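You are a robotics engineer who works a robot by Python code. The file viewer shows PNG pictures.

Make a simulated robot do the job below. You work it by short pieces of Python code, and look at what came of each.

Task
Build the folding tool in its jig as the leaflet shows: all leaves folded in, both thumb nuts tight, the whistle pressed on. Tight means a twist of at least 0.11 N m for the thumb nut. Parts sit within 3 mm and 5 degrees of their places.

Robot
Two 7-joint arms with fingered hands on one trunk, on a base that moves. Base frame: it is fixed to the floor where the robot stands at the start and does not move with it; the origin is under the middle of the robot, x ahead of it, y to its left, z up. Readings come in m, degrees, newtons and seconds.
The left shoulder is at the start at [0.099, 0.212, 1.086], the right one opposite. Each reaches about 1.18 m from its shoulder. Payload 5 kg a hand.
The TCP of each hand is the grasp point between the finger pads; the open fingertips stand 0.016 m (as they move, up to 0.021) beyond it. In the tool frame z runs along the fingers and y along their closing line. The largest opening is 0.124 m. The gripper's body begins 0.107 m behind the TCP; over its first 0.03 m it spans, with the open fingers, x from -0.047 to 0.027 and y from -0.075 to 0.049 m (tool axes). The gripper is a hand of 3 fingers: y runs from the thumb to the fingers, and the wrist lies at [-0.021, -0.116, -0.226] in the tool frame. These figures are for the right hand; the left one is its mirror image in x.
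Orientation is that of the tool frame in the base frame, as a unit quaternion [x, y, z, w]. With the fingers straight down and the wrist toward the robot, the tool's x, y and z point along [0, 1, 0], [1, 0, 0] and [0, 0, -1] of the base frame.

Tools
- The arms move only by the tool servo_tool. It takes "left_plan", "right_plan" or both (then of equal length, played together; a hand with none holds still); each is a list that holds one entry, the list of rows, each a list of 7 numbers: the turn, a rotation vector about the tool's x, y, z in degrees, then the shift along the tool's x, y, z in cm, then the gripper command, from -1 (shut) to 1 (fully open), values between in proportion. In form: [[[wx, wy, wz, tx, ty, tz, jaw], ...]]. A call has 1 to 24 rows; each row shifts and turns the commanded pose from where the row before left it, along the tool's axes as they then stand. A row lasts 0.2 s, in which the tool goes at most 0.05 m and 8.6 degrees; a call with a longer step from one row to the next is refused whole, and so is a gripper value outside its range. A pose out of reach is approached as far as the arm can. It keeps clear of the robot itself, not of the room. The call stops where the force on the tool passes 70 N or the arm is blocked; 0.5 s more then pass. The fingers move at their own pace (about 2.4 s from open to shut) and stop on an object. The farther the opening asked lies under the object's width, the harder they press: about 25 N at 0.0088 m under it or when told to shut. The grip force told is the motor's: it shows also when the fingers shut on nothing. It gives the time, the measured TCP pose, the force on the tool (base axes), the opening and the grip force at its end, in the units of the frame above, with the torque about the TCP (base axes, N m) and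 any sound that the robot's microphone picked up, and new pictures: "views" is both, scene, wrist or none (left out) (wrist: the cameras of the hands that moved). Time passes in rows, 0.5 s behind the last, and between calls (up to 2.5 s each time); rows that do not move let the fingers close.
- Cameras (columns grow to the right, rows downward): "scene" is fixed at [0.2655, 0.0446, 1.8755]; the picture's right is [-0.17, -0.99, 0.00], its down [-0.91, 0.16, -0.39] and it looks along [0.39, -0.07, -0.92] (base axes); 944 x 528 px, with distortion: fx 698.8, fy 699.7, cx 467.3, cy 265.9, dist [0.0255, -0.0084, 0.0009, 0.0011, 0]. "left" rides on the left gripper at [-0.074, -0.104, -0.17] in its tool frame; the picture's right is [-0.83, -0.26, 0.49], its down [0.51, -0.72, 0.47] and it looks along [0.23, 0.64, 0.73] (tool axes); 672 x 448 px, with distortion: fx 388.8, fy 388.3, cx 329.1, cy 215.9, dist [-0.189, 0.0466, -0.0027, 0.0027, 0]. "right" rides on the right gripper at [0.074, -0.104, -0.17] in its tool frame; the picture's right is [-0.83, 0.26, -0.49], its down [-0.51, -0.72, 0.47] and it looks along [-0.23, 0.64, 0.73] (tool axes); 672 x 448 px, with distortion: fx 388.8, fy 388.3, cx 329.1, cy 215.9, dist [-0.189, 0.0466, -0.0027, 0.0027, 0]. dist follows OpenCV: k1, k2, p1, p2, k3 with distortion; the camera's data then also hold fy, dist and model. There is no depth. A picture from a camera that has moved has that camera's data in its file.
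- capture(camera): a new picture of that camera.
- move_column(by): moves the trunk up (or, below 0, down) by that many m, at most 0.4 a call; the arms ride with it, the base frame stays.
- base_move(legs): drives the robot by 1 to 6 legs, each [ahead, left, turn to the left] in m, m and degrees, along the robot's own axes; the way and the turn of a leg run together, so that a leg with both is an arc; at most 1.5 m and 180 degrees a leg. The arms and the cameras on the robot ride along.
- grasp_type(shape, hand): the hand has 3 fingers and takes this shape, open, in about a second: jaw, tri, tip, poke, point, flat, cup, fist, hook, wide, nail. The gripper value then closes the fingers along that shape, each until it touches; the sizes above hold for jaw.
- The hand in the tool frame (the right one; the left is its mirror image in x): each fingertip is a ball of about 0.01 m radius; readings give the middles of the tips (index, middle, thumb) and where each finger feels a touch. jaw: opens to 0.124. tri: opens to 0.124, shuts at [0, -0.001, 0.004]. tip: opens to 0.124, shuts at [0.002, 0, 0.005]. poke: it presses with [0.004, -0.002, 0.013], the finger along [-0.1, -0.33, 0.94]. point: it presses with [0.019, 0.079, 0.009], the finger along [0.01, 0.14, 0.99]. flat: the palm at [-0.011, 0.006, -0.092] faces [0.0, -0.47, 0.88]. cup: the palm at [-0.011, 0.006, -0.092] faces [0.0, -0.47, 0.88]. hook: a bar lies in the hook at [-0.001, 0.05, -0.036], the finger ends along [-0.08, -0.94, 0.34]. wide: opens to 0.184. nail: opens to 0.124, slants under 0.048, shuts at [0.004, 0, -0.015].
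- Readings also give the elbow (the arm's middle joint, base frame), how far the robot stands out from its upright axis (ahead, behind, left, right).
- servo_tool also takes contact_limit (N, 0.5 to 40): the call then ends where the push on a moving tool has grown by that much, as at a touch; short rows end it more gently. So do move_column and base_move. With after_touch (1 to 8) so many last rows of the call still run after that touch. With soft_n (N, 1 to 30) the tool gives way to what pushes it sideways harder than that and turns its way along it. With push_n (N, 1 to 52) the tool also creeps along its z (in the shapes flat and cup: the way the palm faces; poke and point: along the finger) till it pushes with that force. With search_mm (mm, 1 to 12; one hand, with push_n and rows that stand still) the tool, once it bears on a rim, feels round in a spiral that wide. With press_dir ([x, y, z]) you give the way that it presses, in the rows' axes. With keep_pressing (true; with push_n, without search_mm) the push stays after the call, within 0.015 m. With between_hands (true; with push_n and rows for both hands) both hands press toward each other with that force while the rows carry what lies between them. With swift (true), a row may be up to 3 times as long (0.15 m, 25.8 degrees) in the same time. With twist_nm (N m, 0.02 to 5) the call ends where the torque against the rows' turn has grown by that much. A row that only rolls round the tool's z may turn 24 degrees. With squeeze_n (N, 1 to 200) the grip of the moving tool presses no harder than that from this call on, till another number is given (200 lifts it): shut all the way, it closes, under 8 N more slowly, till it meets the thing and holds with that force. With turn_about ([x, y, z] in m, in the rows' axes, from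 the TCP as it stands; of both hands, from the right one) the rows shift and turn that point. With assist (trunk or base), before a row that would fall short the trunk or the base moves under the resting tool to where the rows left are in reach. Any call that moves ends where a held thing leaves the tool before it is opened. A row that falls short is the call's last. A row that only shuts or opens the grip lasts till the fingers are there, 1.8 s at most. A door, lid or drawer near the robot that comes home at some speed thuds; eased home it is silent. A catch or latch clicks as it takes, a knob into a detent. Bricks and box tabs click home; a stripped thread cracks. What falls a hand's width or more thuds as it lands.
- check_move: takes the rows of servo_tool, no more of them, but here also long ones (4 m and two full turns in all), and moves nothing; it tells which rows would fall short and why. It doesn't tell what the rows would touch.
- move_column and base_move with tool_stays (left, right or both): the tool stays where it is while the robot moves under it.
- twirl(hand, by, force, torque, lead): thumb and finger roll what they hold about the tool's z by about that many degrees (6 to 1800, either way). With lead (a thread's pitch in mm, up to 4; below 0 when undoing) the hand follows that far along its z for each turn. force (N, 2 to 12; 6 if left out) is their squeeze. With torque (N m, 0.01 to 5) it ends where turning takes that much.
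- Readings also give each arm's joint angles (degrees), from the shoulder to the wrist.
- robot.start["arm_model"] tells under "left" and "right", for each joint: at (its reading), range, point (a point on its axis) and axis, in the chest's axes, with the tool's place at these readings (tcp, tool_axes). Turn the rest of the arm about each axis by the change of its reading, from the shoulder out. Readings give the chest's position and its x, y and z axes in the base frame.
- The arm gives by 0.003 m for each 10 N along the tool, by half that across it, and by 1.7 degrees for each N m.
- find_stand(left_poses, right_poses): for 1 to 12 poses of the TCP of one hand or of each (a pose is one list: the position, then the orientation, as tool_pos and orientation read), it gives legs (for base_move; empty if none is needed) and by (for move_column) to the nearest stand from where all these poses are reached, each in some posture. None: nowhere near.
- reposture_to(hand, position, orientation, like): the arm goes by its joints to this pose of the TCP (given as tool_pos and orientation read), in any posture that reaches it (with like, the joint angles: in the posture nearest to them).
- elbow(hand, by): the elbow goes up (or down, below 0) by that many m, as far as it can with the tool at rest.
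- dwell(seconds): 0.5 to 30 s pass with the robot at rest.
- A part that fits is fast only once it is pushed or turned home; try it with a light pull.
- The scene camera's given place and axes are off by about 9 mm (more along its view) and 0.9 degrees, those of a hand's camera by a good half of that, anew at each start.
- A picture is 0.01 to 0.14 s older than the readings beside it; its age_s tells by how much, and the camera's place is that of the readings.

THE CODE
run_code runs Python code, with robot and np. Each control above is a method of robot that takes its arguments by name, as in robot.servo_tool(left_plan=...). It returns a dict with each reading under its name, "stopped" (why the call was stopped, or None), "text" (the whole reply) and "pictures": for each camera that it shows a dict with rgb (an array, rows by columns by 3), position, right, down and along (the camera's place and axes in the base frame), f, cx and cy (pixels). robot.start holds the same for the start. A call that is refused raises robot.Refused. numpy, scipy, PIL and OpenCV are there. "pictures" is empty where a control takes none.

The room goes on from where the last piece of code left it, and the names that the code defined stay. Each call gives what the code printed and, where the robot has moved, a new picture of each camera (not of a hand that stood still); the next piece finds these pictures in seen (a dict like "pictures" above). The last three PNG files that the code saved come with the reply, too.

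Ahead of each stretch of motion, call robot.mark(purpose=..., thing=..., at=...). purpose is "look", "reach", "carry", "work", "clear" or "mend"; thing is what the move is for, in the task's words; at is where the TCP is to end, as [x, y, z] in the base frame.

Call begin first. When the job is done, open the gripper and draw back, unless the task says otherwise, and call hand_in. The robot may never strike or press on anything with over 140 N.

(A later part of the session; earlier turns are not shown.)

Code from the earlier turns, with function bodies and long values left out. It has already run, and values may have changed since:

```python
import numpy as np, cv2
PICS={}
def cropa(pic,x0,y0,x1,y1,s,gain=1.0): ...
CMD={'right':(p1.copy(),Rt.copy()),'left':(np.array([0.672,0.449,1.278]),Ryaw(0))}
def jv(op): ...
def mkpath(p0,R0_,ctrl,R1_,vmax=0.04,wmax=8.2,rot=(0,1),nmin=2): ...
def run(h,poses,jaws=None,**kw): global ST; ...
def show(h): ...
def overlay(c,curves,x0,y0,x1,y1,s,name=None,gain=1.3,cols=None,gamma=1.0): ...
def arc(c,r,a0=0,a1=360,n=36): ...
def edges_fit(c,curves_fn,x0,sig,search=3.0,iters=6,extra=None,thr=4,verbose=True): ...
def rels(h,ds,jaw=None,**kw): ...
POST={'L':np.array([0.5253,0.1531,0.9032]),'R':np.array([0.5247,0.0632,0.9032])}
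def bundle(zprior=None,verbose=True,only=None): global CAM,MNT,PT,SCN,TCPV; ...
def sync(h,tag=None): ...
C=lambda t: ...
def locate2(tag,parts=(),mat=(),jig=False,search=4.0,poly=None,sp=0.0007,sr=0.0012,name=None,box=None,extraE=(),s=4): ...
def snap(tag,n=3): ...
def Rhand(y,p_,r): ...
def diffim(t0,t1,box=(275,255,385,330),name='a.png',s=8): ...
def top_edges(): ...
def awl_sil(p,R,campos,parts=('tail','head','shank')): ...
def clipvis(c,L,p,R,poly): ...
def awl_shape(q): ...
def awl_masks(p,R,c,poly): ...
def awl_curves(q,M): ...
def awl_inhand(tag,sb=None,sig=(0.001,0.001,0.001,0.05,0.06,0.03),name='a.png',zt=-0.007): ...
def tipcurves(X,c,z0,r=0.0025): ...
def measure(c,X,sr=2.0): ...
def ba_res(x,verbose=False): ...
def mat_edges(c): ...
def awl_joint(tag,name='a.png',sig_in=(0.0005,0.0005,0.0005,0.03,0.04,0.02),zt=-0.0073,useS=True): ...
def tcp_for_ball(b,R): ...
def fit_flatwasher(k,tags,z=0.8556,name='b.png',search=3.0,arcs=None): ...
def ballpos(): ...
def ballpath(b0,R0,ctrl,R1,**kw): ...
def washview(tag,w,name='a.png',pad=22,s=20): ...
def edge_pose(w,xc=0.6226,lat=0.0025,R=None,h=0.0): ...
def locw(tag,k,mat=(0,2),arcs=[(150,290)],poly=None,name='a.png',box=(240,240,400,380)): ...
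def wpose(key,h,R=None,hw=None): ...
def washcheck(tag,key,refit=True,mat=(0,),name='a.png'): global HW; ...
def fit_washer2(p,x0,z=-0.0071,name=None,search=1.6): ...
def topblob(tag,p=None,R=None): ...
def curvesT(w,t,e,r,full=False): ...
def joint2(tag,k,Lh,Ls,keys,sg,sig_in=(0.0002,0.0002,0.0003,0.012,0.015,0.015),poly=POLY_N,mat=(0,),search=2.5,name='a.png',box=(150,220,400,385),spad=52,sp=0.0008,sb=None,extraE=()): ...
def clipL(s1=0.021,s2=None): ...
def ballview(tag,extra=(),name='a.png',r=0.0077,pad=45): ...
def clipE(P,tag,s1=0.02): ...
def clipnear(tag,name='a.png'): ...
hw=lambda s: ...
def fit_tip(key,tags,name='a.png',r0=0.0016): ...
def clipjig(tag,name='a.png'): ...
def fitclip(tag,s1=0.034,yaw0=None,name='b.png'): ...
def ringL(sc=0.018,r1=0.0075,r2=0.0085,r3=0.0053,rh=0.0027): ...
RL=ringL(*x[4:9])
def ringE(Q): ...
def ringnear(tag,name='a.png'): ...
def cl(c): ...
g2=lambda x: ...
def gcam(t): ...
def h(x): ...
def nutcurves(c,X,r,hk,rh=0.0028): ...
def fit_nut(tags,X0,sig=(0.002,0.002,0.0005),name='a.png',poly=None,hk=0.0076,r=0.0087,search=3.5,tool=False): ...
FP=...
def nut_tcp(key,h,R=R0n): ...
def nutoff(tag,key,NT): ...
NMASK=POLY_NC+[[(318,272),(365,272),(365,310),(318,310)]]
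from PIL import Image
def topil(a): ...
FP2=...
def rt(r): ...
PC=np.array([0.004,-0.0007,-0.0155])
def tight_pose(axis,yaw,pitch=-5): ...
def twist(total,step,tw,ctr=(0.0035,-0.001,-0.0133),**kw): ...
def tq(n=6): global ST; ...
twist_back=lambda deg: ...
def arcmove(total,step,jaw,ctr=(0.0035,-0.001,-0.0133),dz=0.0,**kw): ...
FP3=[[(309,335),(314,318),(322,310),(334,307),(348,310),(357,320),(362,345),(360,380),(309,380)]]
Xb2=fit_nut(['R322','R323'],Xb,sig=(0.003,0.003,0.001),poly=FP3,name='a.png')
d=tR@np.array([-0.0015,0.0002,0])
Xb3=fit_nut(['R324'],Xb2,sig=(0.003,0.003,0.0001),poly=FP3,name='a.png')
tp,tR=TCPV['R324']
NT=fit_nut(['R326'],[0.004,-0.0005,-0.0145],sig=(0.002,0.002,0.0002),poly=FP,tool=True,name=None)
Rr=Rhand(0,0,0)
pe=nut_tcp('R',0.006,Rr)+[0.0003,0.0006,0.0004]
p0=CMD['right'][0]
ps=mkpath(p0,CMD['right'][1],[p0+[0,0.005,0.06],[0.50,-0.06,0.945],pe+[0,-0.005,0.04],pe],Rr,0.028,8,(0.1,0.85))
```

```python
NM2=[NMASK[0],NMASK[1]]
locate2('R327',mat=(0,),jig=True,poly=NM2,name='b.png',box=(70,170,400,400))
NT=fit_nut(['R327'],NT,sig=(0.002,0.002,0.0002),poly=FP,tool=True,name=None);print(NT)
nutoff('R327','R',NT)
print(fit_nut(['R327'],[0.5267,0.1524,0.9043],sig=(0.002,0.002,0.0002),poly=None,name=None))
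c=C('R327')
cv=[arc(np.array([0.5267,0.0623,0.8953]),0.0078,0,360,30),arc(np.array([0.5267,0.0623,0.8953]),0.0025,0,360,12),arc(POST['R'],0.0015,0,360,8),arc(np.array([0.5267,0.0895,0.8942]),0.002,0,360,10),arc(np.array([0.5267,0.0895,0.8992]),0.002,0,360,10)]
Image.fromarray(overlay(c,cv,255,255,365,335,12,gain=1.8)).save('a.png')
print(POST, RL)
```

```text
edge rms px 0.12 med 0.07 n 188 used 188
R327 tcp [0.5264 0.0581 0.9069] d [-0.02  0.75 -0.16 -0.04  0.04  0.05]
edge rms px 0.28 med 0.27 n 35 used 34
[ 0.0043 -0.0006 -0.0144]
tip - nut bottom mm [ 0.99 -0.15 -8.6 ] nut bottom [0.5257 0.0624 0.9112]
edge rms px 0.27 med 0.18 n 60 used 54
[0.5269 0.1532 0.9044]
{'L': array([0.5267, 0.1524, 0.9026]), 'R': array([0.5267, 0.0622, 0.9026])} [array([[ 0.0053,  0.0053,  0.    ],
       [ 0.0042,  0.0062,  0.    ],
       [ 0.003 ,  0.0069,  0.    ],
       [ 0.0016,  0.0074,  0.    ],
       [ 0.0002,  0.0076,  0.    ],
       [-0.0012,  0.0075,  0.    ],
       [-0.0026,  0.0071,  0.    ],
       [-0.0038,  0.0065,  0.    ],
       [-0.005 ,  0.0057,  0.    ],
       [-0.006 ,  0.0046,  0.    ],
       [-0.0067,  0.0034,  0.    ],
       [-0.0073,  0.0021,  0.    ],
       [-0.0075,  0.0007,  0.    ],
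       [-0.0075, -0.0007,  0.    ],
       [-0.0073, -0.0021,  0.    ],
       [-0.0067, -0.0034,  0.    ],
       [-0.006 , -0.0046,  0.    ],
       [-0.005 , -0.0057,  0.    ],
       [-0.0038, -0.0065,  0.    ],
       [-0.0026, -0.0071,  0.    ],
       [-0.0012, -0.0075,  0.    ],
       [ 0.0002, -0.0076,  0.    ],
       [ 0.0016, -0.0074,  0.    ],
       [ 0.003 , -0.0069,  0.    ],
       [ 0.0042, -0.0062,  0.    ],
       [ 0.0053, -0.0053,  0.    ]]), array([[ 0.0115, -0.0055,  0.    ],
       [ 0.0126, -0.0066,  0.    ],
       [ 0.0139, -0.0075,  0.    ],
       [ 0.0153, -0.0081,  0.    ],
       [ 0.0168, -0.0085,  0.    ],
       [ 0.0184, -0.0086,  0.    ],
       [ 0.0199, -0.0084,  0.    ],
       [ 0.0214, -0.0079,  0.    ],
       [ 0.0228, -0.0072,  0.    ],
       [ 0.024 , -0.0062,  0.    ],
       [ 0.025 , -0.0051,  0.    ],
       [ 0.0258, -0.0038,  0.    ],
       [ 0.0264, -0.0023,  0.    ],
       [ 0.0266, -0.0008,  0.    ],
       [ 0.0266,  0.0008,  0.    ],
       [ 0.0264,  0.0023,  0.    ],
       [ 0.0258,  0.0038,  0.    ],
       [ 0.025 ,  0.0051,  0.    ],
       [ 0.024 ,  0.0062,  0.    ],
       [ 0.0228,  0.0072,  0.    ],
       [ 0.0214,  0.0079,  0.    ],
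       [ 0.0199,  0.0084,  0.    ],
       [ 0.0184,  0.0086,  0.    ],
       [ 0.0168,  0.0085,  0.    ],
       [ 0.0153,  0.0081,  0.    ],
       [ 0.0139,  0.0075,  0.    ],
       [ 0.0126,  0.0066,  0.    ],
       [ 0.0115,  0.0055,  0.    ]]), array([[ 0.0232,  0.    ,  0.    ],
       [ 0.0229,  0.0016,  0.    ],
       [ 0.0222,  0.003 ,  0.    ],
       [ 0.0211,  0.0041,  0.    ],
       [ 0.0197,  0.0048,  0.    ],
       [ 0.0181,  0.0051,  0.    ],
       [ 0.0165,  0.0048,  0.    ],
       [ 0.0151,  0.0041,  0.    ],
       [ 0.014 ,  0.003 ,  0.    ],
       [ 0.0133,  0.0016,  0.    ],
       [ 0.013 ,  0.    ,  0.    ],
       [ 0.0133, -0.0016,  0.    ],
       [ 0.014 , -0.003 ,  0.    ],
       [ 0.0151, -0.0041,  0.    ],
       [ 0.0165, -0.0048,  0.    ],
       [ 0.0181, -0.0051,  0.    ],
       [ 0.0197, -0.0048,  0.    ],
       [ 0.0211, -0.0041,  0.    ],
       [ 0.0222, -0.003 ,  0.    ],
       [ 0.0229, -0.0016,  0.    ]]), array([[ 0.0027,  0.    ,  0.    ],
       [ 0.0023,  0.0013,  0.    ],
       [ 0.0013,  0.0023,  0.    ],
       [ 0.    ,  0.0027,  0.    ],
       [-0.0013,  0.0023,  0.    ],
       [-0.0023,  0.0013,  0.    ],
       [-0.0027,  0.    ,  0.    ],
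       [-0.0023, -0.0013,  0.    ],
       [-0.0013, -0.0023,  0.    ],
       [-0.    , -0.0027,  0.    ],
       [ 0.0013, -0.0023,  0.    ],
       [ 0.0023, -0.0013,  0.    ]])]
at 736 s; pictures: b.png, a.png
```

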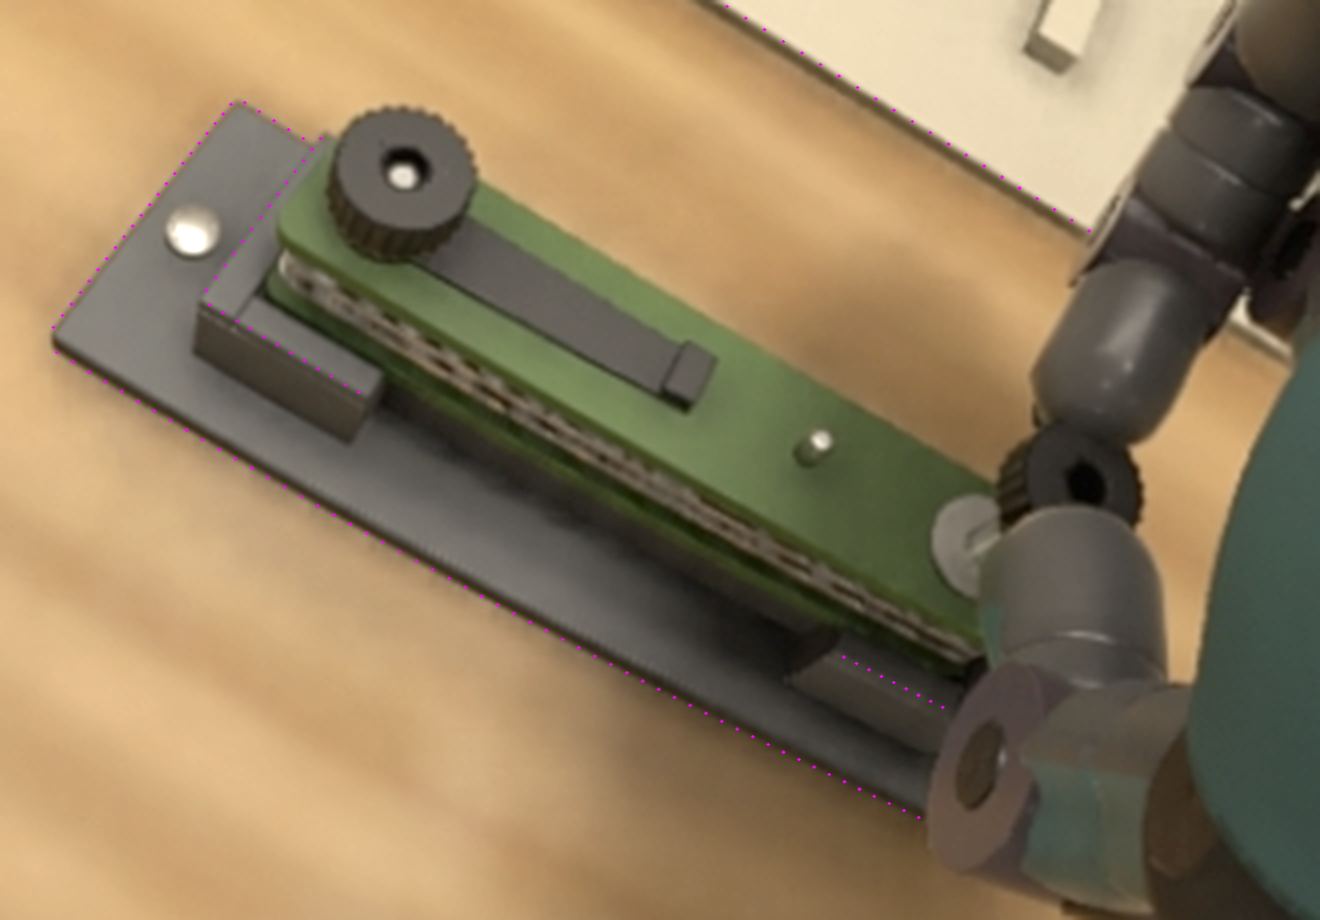

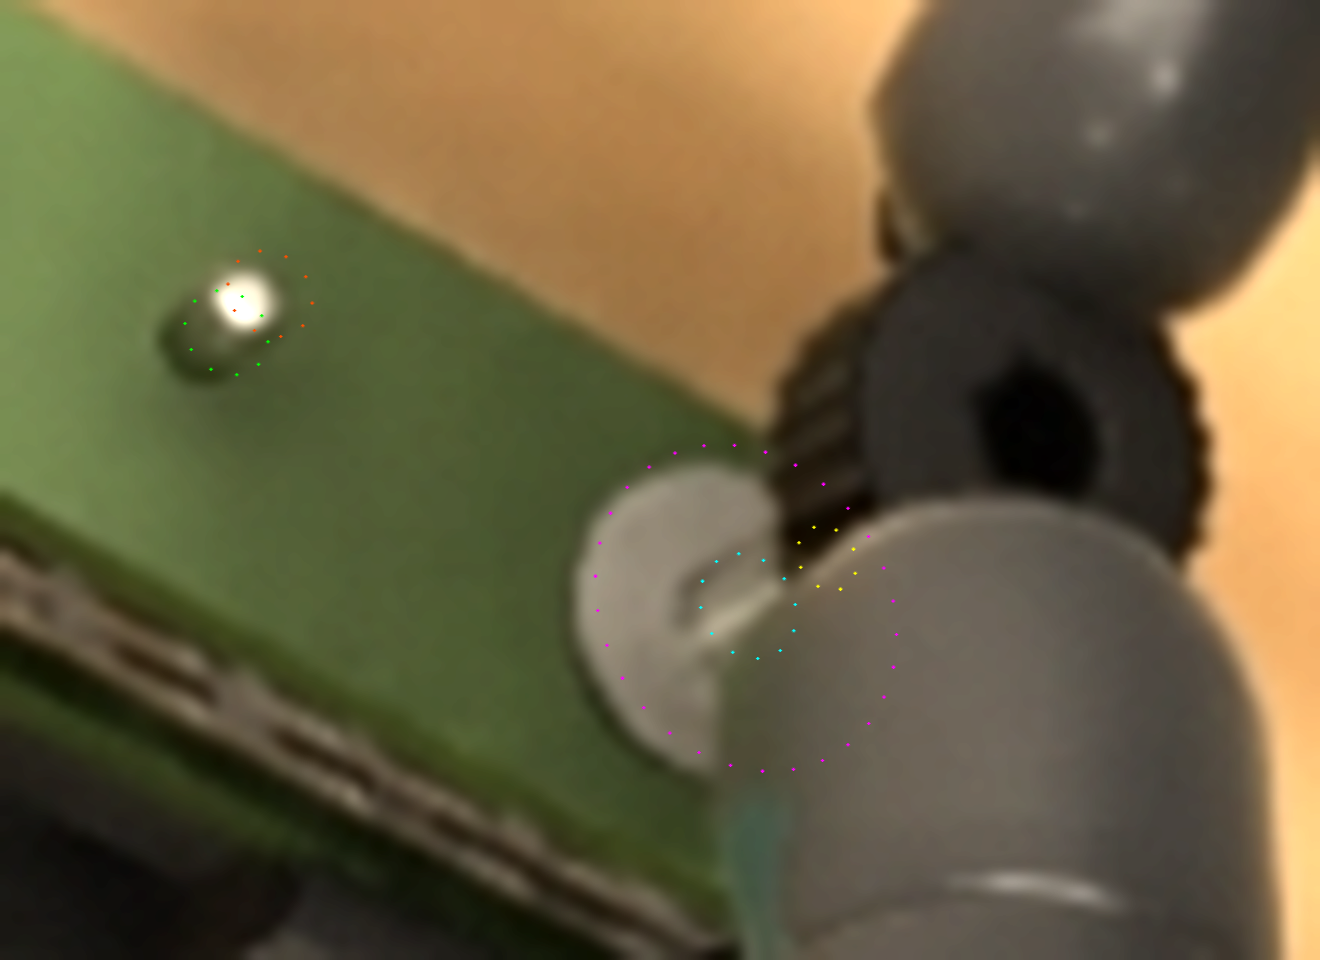

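```python
c=C('R327')
def ringarc(X,c,r=0.00755,a0=10,a1=175): return arc(X,r,a0,a1,24)
X0=np.array([0.5262,0.0628,0.8953])
f=lambda x:[[ringarc(X0+x,c)]]
x=edges_fit([c],f,np.zeros(3),(0.002,0.002,0.00005),search=3);print(X0+x)
Image.fromarray(overlay(c,f(x)[0],285,275,345,335,14,gain=1.8)).save('a.png')
# scene comparison
tags=[t for t in PICS if t.startswith('SR') and t[2:].isdigit() and int(t[2:])>=295]
def sc(t): return np.array(topil(cropa(PICS[t],330,355,450,415,7,gain=1.4)))
Image.fromarray(np.vstack([np.hstack([sc('SR297'),sc('SR300')]),np.hstack([sc('SR323'),sc('SR325')])])).save('b.png')
```

```text
edge rms px 0.11 med 0.09 n 24 used 24
[0.5254 0.063  0.8953]
at 736 s; pictures: a.png, b.png
```

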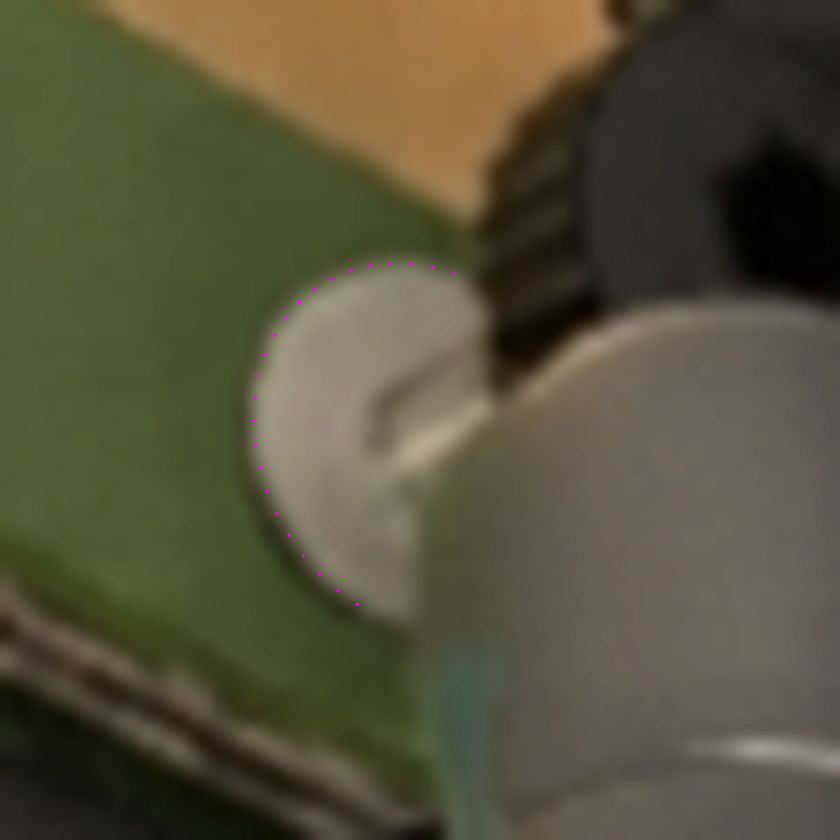

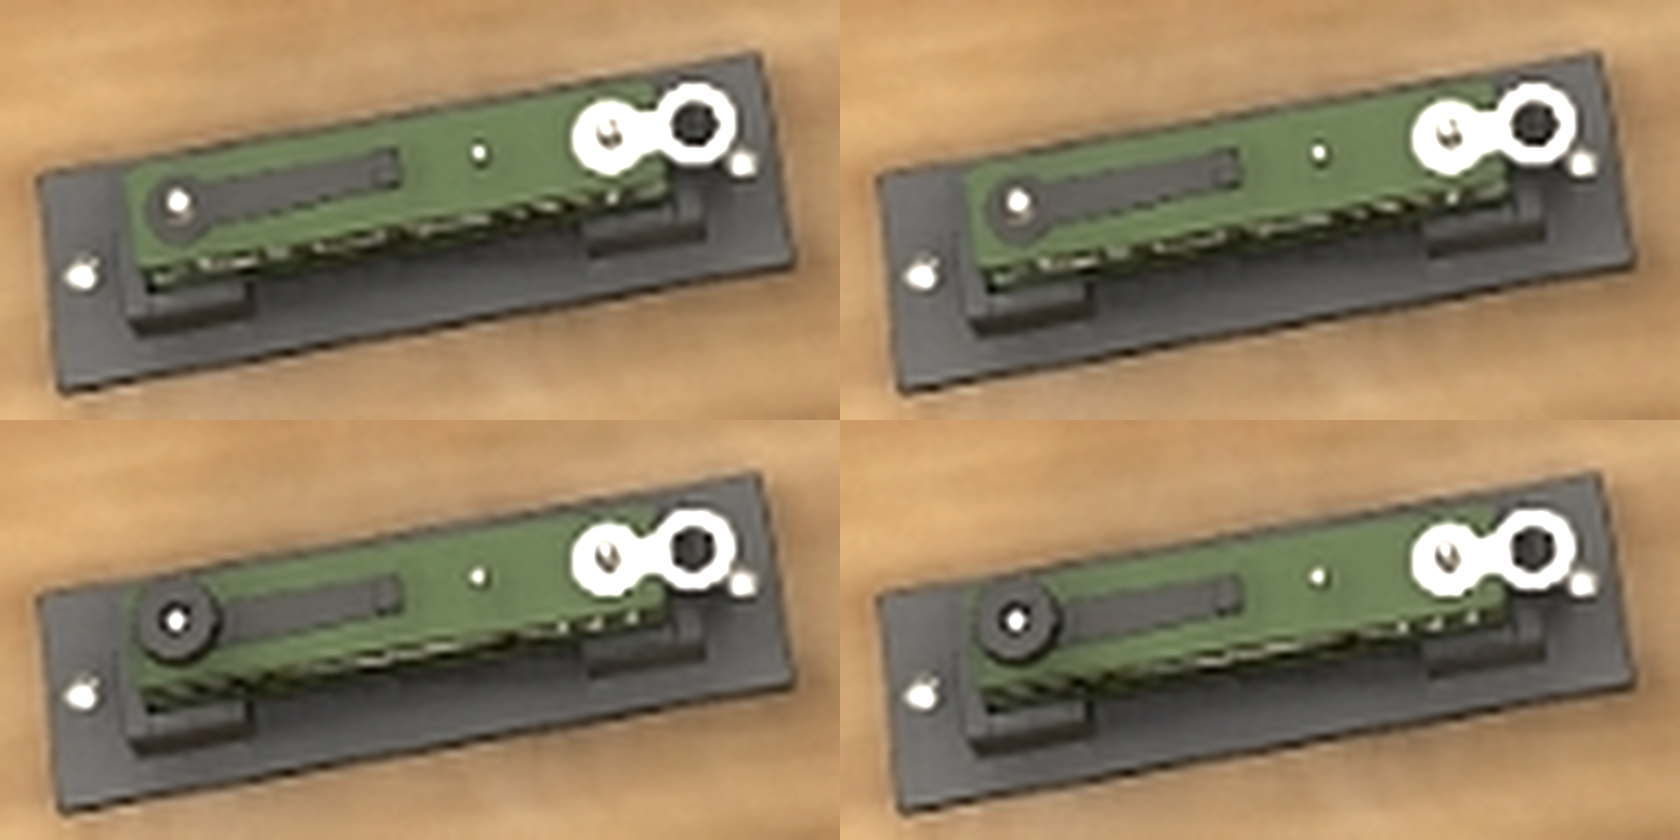

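```python
POST['R']=np.array([0.5256,0.0629,0.9026]);POST['L']=np.array([0.5268,0.1529,0.9026])
d=nutoff('R327','R',NT)
dd=d+[0,0,0.002]
rels('right',[dd*0.25,dd*0.7,dd],jaw=-1)
show('right');snap('R328')
locate2('R328',mat=(0,),jig=True,poly=NM2,name=None)
NT=fit_nut(['R328'],NT,sig=(0.002,0.002,0.0002),poly=FP,tool=True,name=None);print(NT)
nutoff('R328','R',NT)
c=C('R328')
cv=[arc(np.array([0.5254,0.063,0.8953]),0.00755,0,360,30),arc(np.r_[POST['R'][:2],0.8953],0.0025,0,360,12),arc(POST['R'],0.0015,0,360,8)]
Image.fromarray(overlay(c,cv,285,260,365,330,14,gain=1.8)).save('a.png')
```

```text
tip - nut bottom mm [-0.11  0.55 -8.6 ] nut bottom [0.5257 0.0624 0.9112]
t 736.7 right [0.5254 0.0597 0.8998] -cmd mm [-2.   0.6  1.7] ypr [0.32 0.08 0.08] F [0.8, -1.4, -0.4] T [0.0, -0.04, -0.04] open 0.0107 grip 6.5
   q [127.2, 42.0, -103.2, 128.3, 49.9, -79.3, 92.7] elbow [0.347, -0.395, 1.2028] tips [[0.0064, 0.015, -0.0144], [-0.013, -0.0035, -0.0711], [0.0035, -0.0166, -0.0166]]
    ['right_touch: [[0.0063, 0.007, -0.0146], -, [0.0046, -0.009, -0.0131]]', "right joints allow a turn about the tool's z of: [90.0, -250.0]"]
edge rms px 0.13 med 0.09 n 185 used 185
R328 tcp [0.5253 0.0592 0.8991] d [-0.09 -0.52 -0.74  0.03  0.04  0.  ]
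edge rms px 0.24 med 0.23 n 35 used 33
[ 0.0043 -0.0006 -0.0144]
tip - nut bottom mm [ 0.88 -0.61 -0.7 ] nut bottom [0.5247 0.0635 0.9033]
at 737 s; pictures: scene, right, a.png
```

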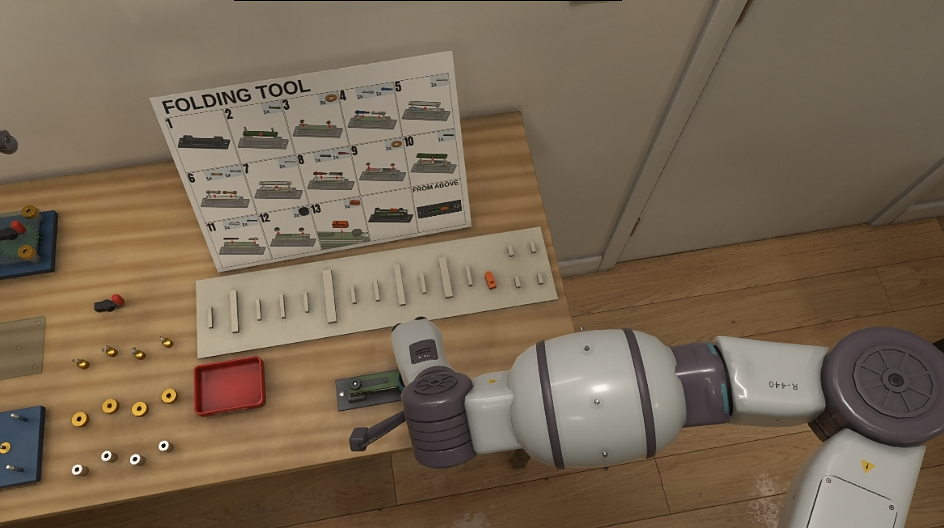

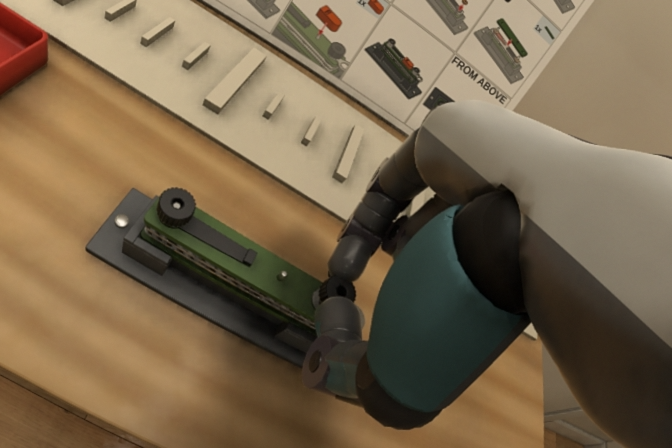

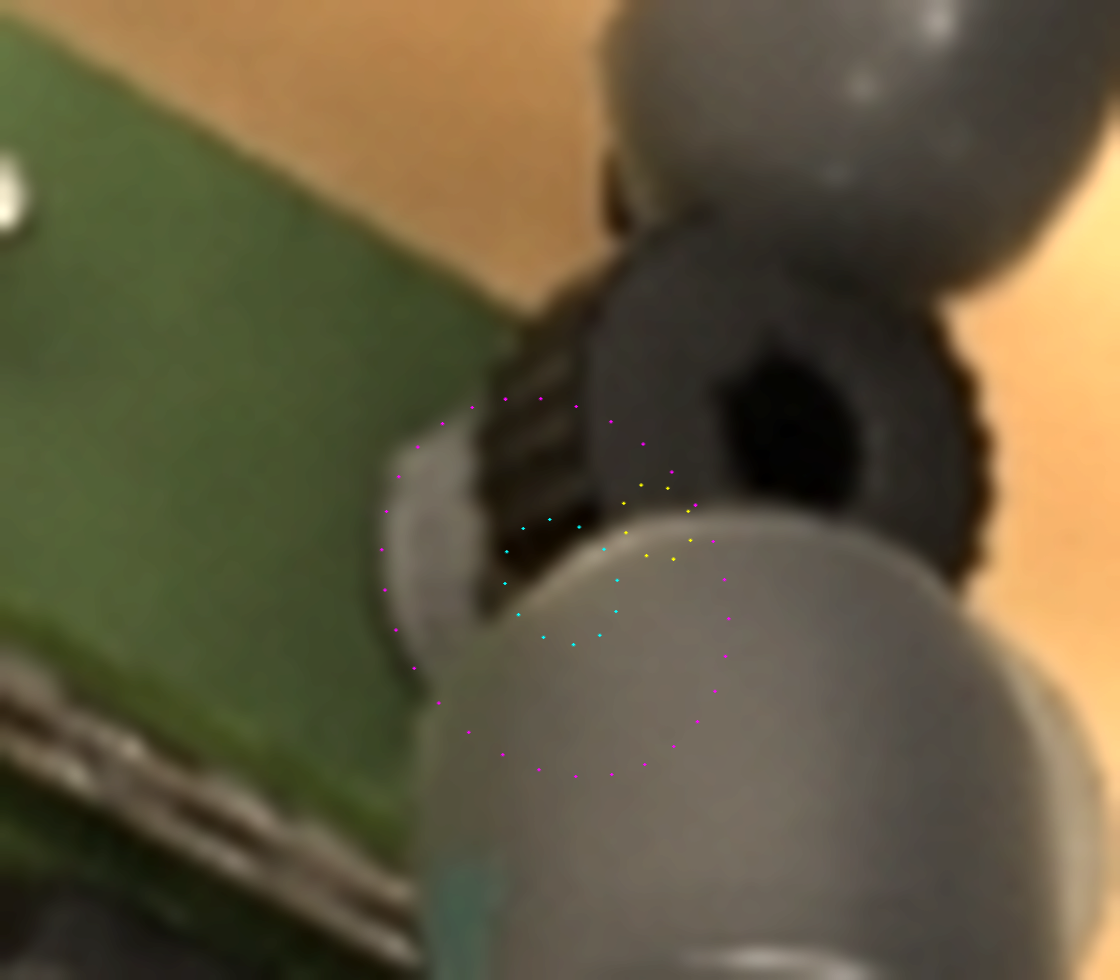

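```python
d=np.array([0.0007,-0.0005,0])
rels('right',[d,d+[0,0,-0.001],d+[0,0,-0.002],d+[0,0,-0.003],d+[0,0,-0.004],d+[0,0,-0.005],d+[0,0,-0.0058]],jaw=-1,contact_limit=1.5)
show('right');snap('R329')
locate2('R329',mat=(0,),jig=True,poly=NM2,name=None)
NT2=fit_nut(['R329'],NT,sig=(0.002,0.002,0.0002),poly=FP,tool=True,name=None);print(NT2)
nutoff('R329','R',NT2)
diffim('R328','R329',box=(285,255,395,340))
```

```text
!! stopped in row 7 (right hand): the force on the tool changed by as much as was asked; the commanded pose now lies on the row's line, as far along as the tool got []
t 738.6 right [0.5259 0.0582 0.8969] -cmd mm [-2.2 -0.4  4.6] ypr [0.32 0.08 0.24] F [0.0, -0.4, 0.3] T [-0.02, 0.02, -0.03] open 0.0101 grip 5.8
   q [126.8, 42.2, -103.3, 128.3, 49.4, -79.2, 92.7] elbow [0.3431, -0.3953, 1.1991] tips [[0.0045, 0.014, -0.015], [-0.013, -0.0035, -0.0711], [0.0033, -0.0162, -0.0167]]
    ['right_touch: [[0.0043, 0.0068, -0.0107], -, [0.0023, -0.0092, -0.0123]]', "right joints allow a turn about the tool's z of: [90.0, -250.0]", "stopped in row 7 (right hand): the force on the tool changed by as much as was asked; the commanded pose now lies on the row's line, as far along as the tool got"]
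edge rms px 0.13 med 0.08 n 186 used 185
R329 tcp [0.5252 0.058  0.8954] d [-0.66 -0.18 -1.51 -0.05  0.05  0.06]
edge rms px 0.25 med 0.08 n 35 used 31
[ 0.0052 -0.0008 -0.0144]
tip - nut bottom mm [ 1.16 -0.33  2.98] nut bottom [0.5244 0.0632 0.8996]
at 740 s; pictures: scene, right, a.png
```

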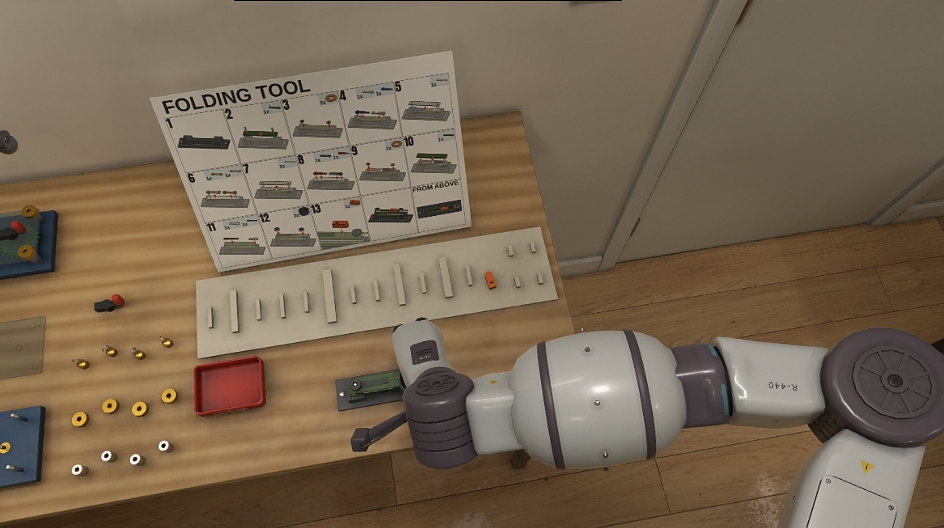

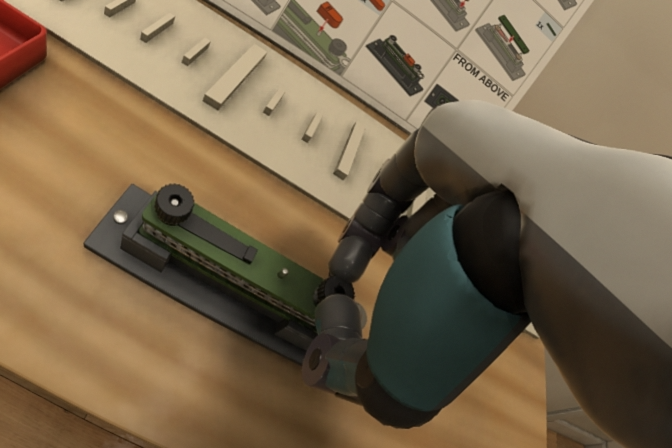

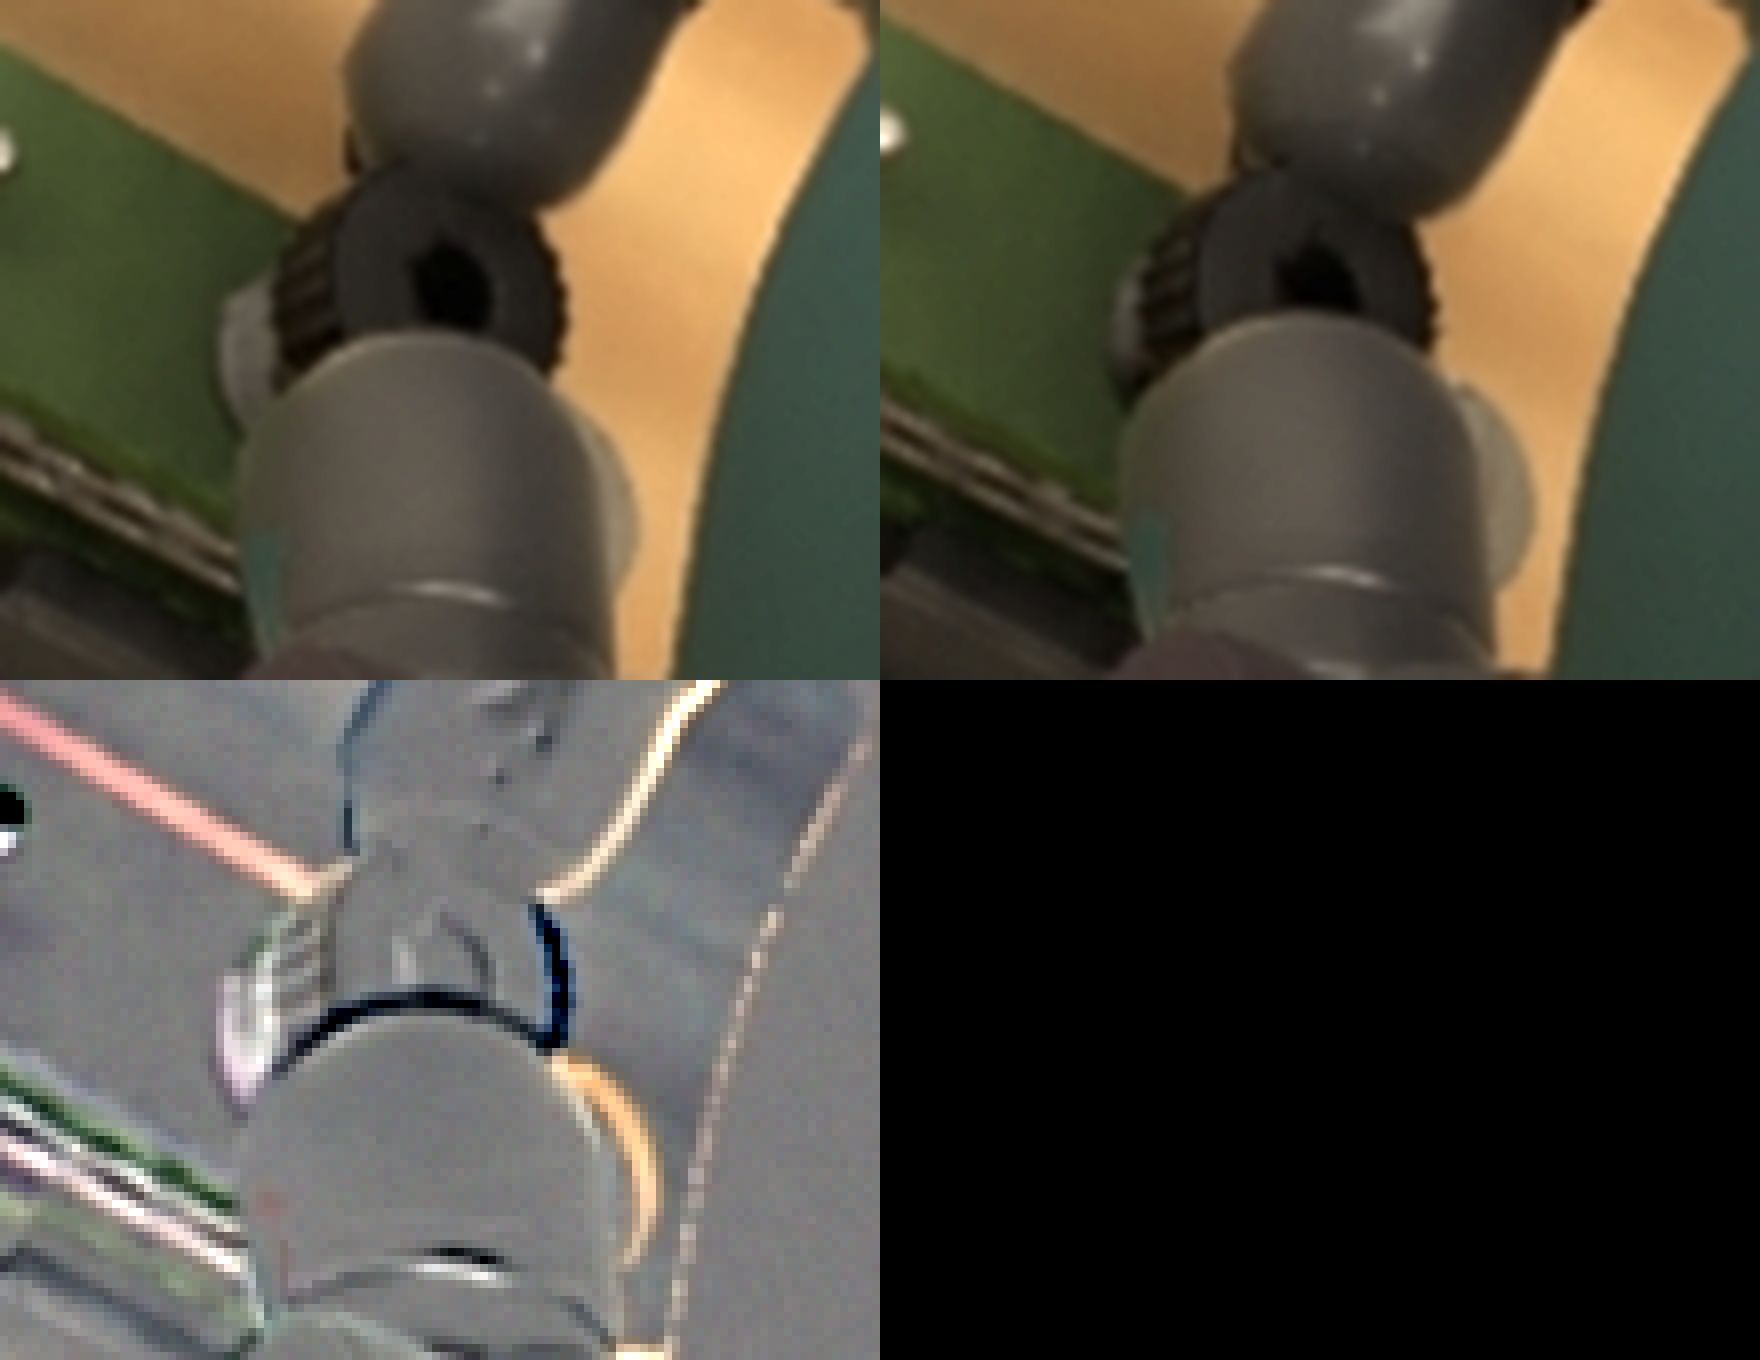

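```python
print(fit_nut(['R329'],[0.5256,0.0629,0.9085],sig=(0.0005,0.0004,0.003),poly=FP,name='a.png'))
print(fit_nut(['R310'],[0.5267,0.1524,0.9085],sig=(0.0005,0.0004,0.003),poly=FP,name='b.png'))
```

```text
edge rms px 0.25 med 0.20 n 36 used 31
[0.5252 0.0627 0.9087]
edge rms px 0.27 med 0.18 n 36 used 32
[0.5266 0.1524 0.9084]
at 740 s; pictures: a.png, b.png
```

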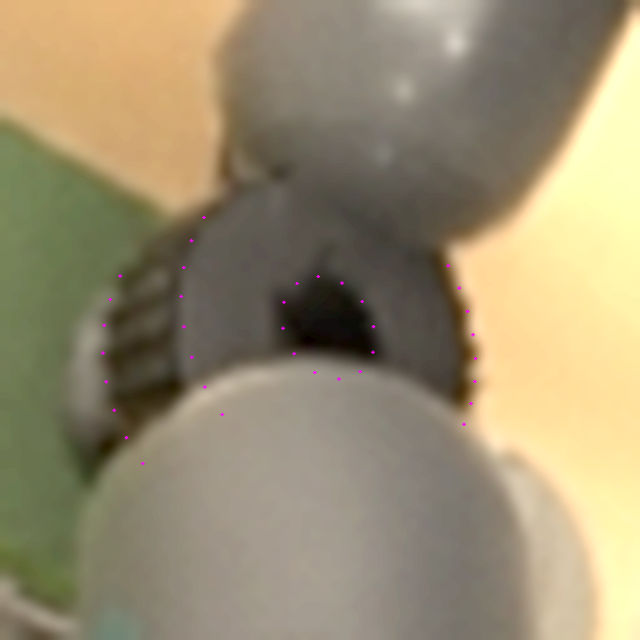

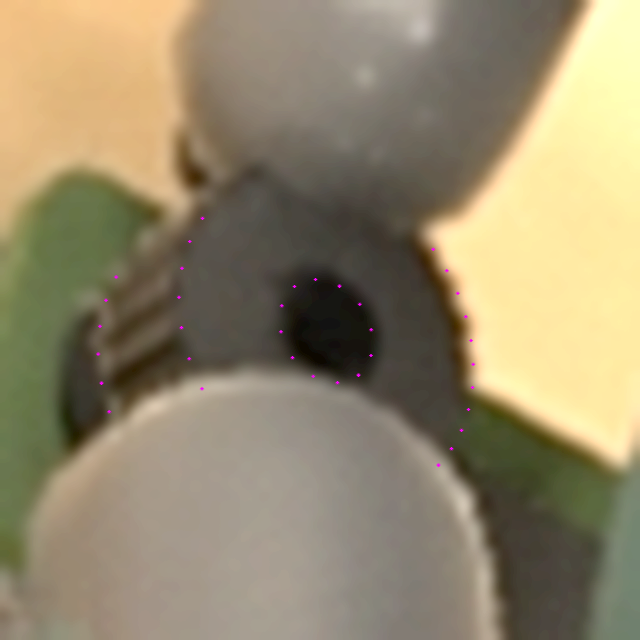

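```python
robot.mark(purpose='work',thing='thumb nut',at=[0.5262,0.0590,0.891])
sync('right')
rels('right',[[0.0002,0.0002,0]]+[[0.0004,0.0004,0]]*4,jaw=-1,push_n=2)
show('right');snap('R330')
locate2('R330',mat=(0,),jig=True,poly=NM2,name=None)
print(fit_nut(['R330'],[0.5256,0.0629,0.9085],sig=(0.0005,0.0004,0.003),poly=FP,name='b.png'))
print('pinch centre visual',TCPV['R330'][0]+TCPV['R330'][1]@PC)
diffim('R329','R330',box=(285,255,395,340))
```

```text
t 740.8 right [0.5259 0.0582 0.8967] -cmd mm [-0.4 -0.4 -0.2] ypr [0.32 0.08 0.24] F [0.0, 0.4, 2.4] T [0.01, 0.03, 0.01] open 0.0101 grip 5.9
   q [126.8, 42.2, -103.3, 128.3, 49.4, -79.2, 92.7] elbow [0.3431, -0.3953, 1.1991] tips [[0.0045, 0.014, -0.015], [-0.013, -0.0035, -0.0711], [0.0033, -0.0162, -0.0167]]
    ['left_mean force: [-0.02, -0.04, -0.1]', 'right_mean force: [0.38, 0.12, 2.19]', 'right_touch: [[0.0041, 0.0064, -0.0125], -, [0.0025, -0.0086, -0.0122]]', "right joints allow a turn about the tool's z of: [90.0, -250.0]"]
edge rms px 0.13 med 0.08 n 186 used 184
R330 tcp [0.5253 0.058  0.8952] d [-0.63 -0.18 -1.49 -0.04  0.05  0.05]
edge rms px 0.26 med 0.22 n 36 used 31
[0.5254 0.0628 0.9087]
pinch centre visual [0.5246 0.062  0.9107]
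at 742 s; pictures: scene, b.png, a.png
```

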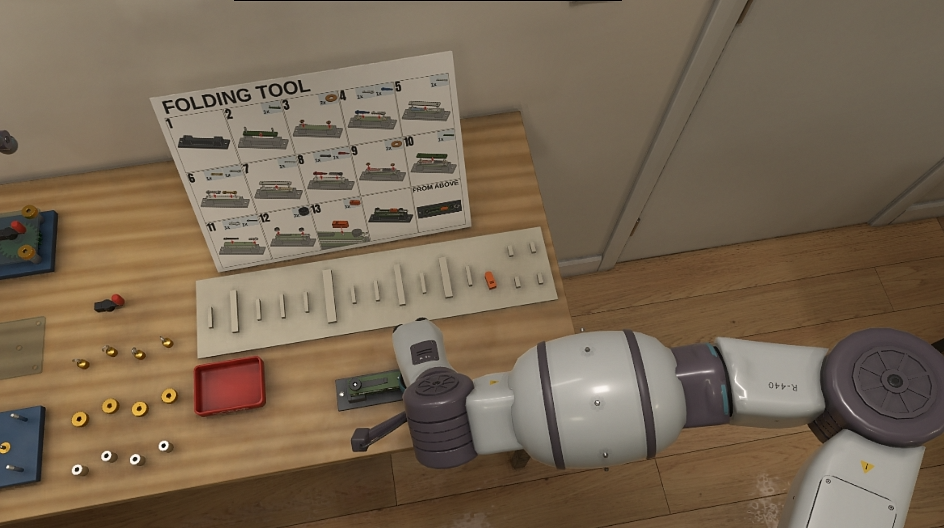

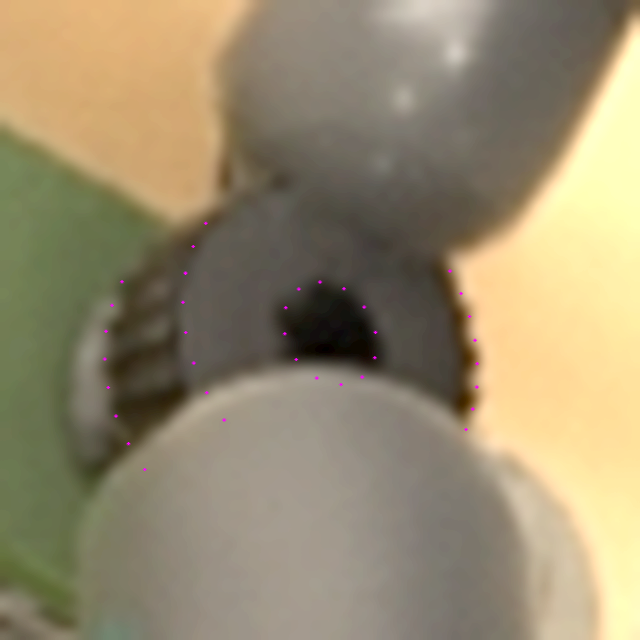

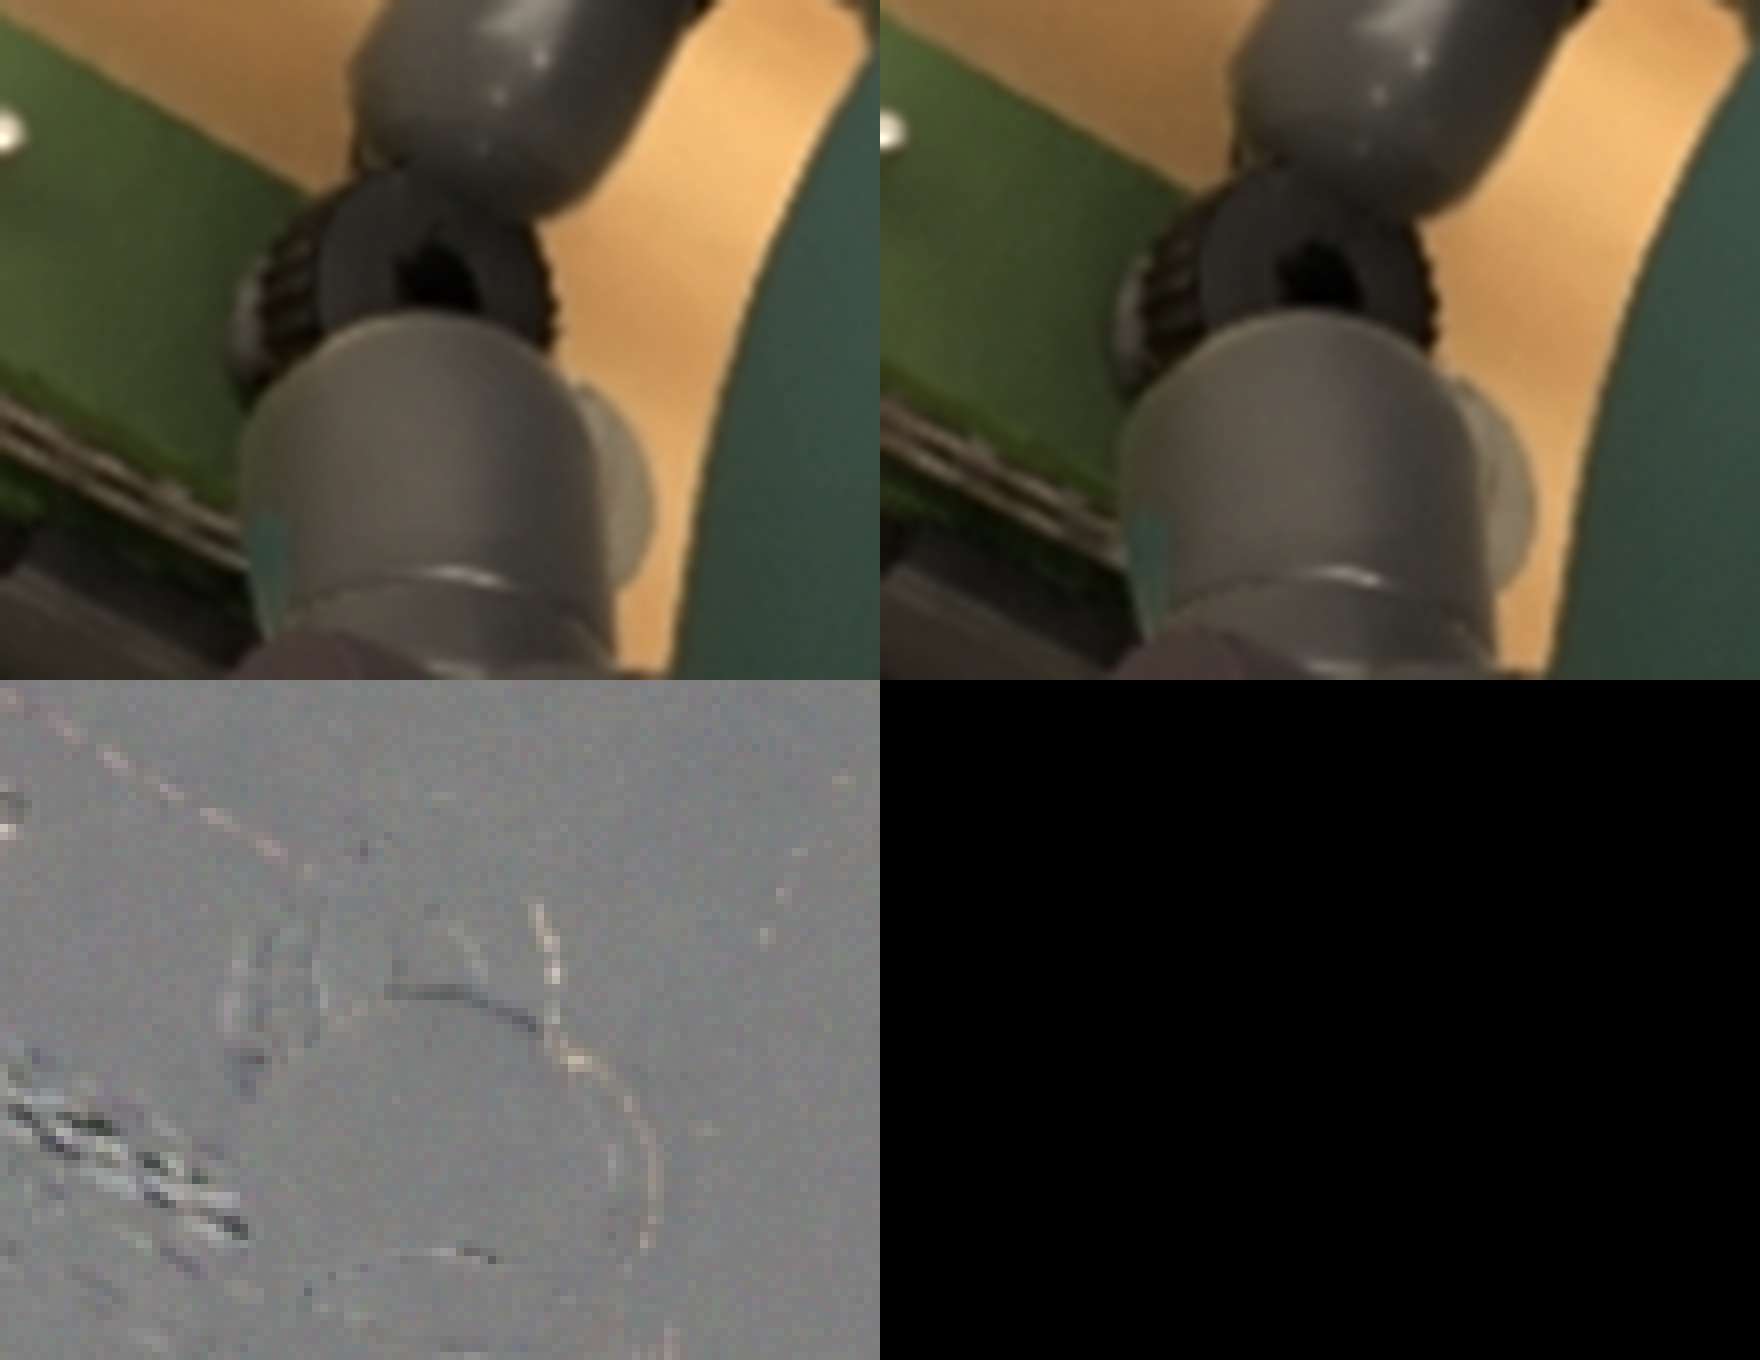

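```python
r=robot.twirl(hand='right',by=360,force=5,torque=0.04,lead=1.5)
ST=r;rt(r)
snap('R331')
locate2('R331',mat=(0,),jig=True,poly=NM2,name=None)
print(fit_nut(['R331'],[0.5256,0.0629,0.9075],sig=(0.0005,0.0004,0.003),poly=FP2,name='b.png'))
print('pinch centre visual',TCPV['R331'][0]+TCPV['R331'][1]@PC)
diffim('R330','R331',box=(285,255,395,340))
```

```text
t: 760.1
right_tool_pos: [0.5268, 0.0583, 0.8932]
right_orientation: [0.705, 0.709, 0.001, -0.002]
right_contact_force: [0.0, 0.2, 0.0]
right_ft_torque: [-0.02, 0.01, 0.03]
right_opening: 0.0156
right_gripper_force: 0.0
right_shape: nail
right_fingertips: [[0.0097, 0.0178, -0.0134], [-0.0135, -0.0043, -0.0612], [-0.0024, -0.0189, -0.0171]]
right_joint angles: [126.6, 42.1, -103.4, 128.2, 49.1, -79.1, 92.7]
fingers rolled: 357.0
strokes: 9
edge rms px 0.13 med 0.07 n 184 used 183
R331 tcp [0.5259 0.0581 0.893 ] d [-0.95 -0.2  -0.23 -0.05  0.01  0.06]
edge rms px 0.23 med 0.16 n 48 used 46
[0.5258 0.0628 0.9076]
pinch centre visual [0.5252 0.062  0.9085]
at 760 s; pictures: scene, right, b.png, a.png
```

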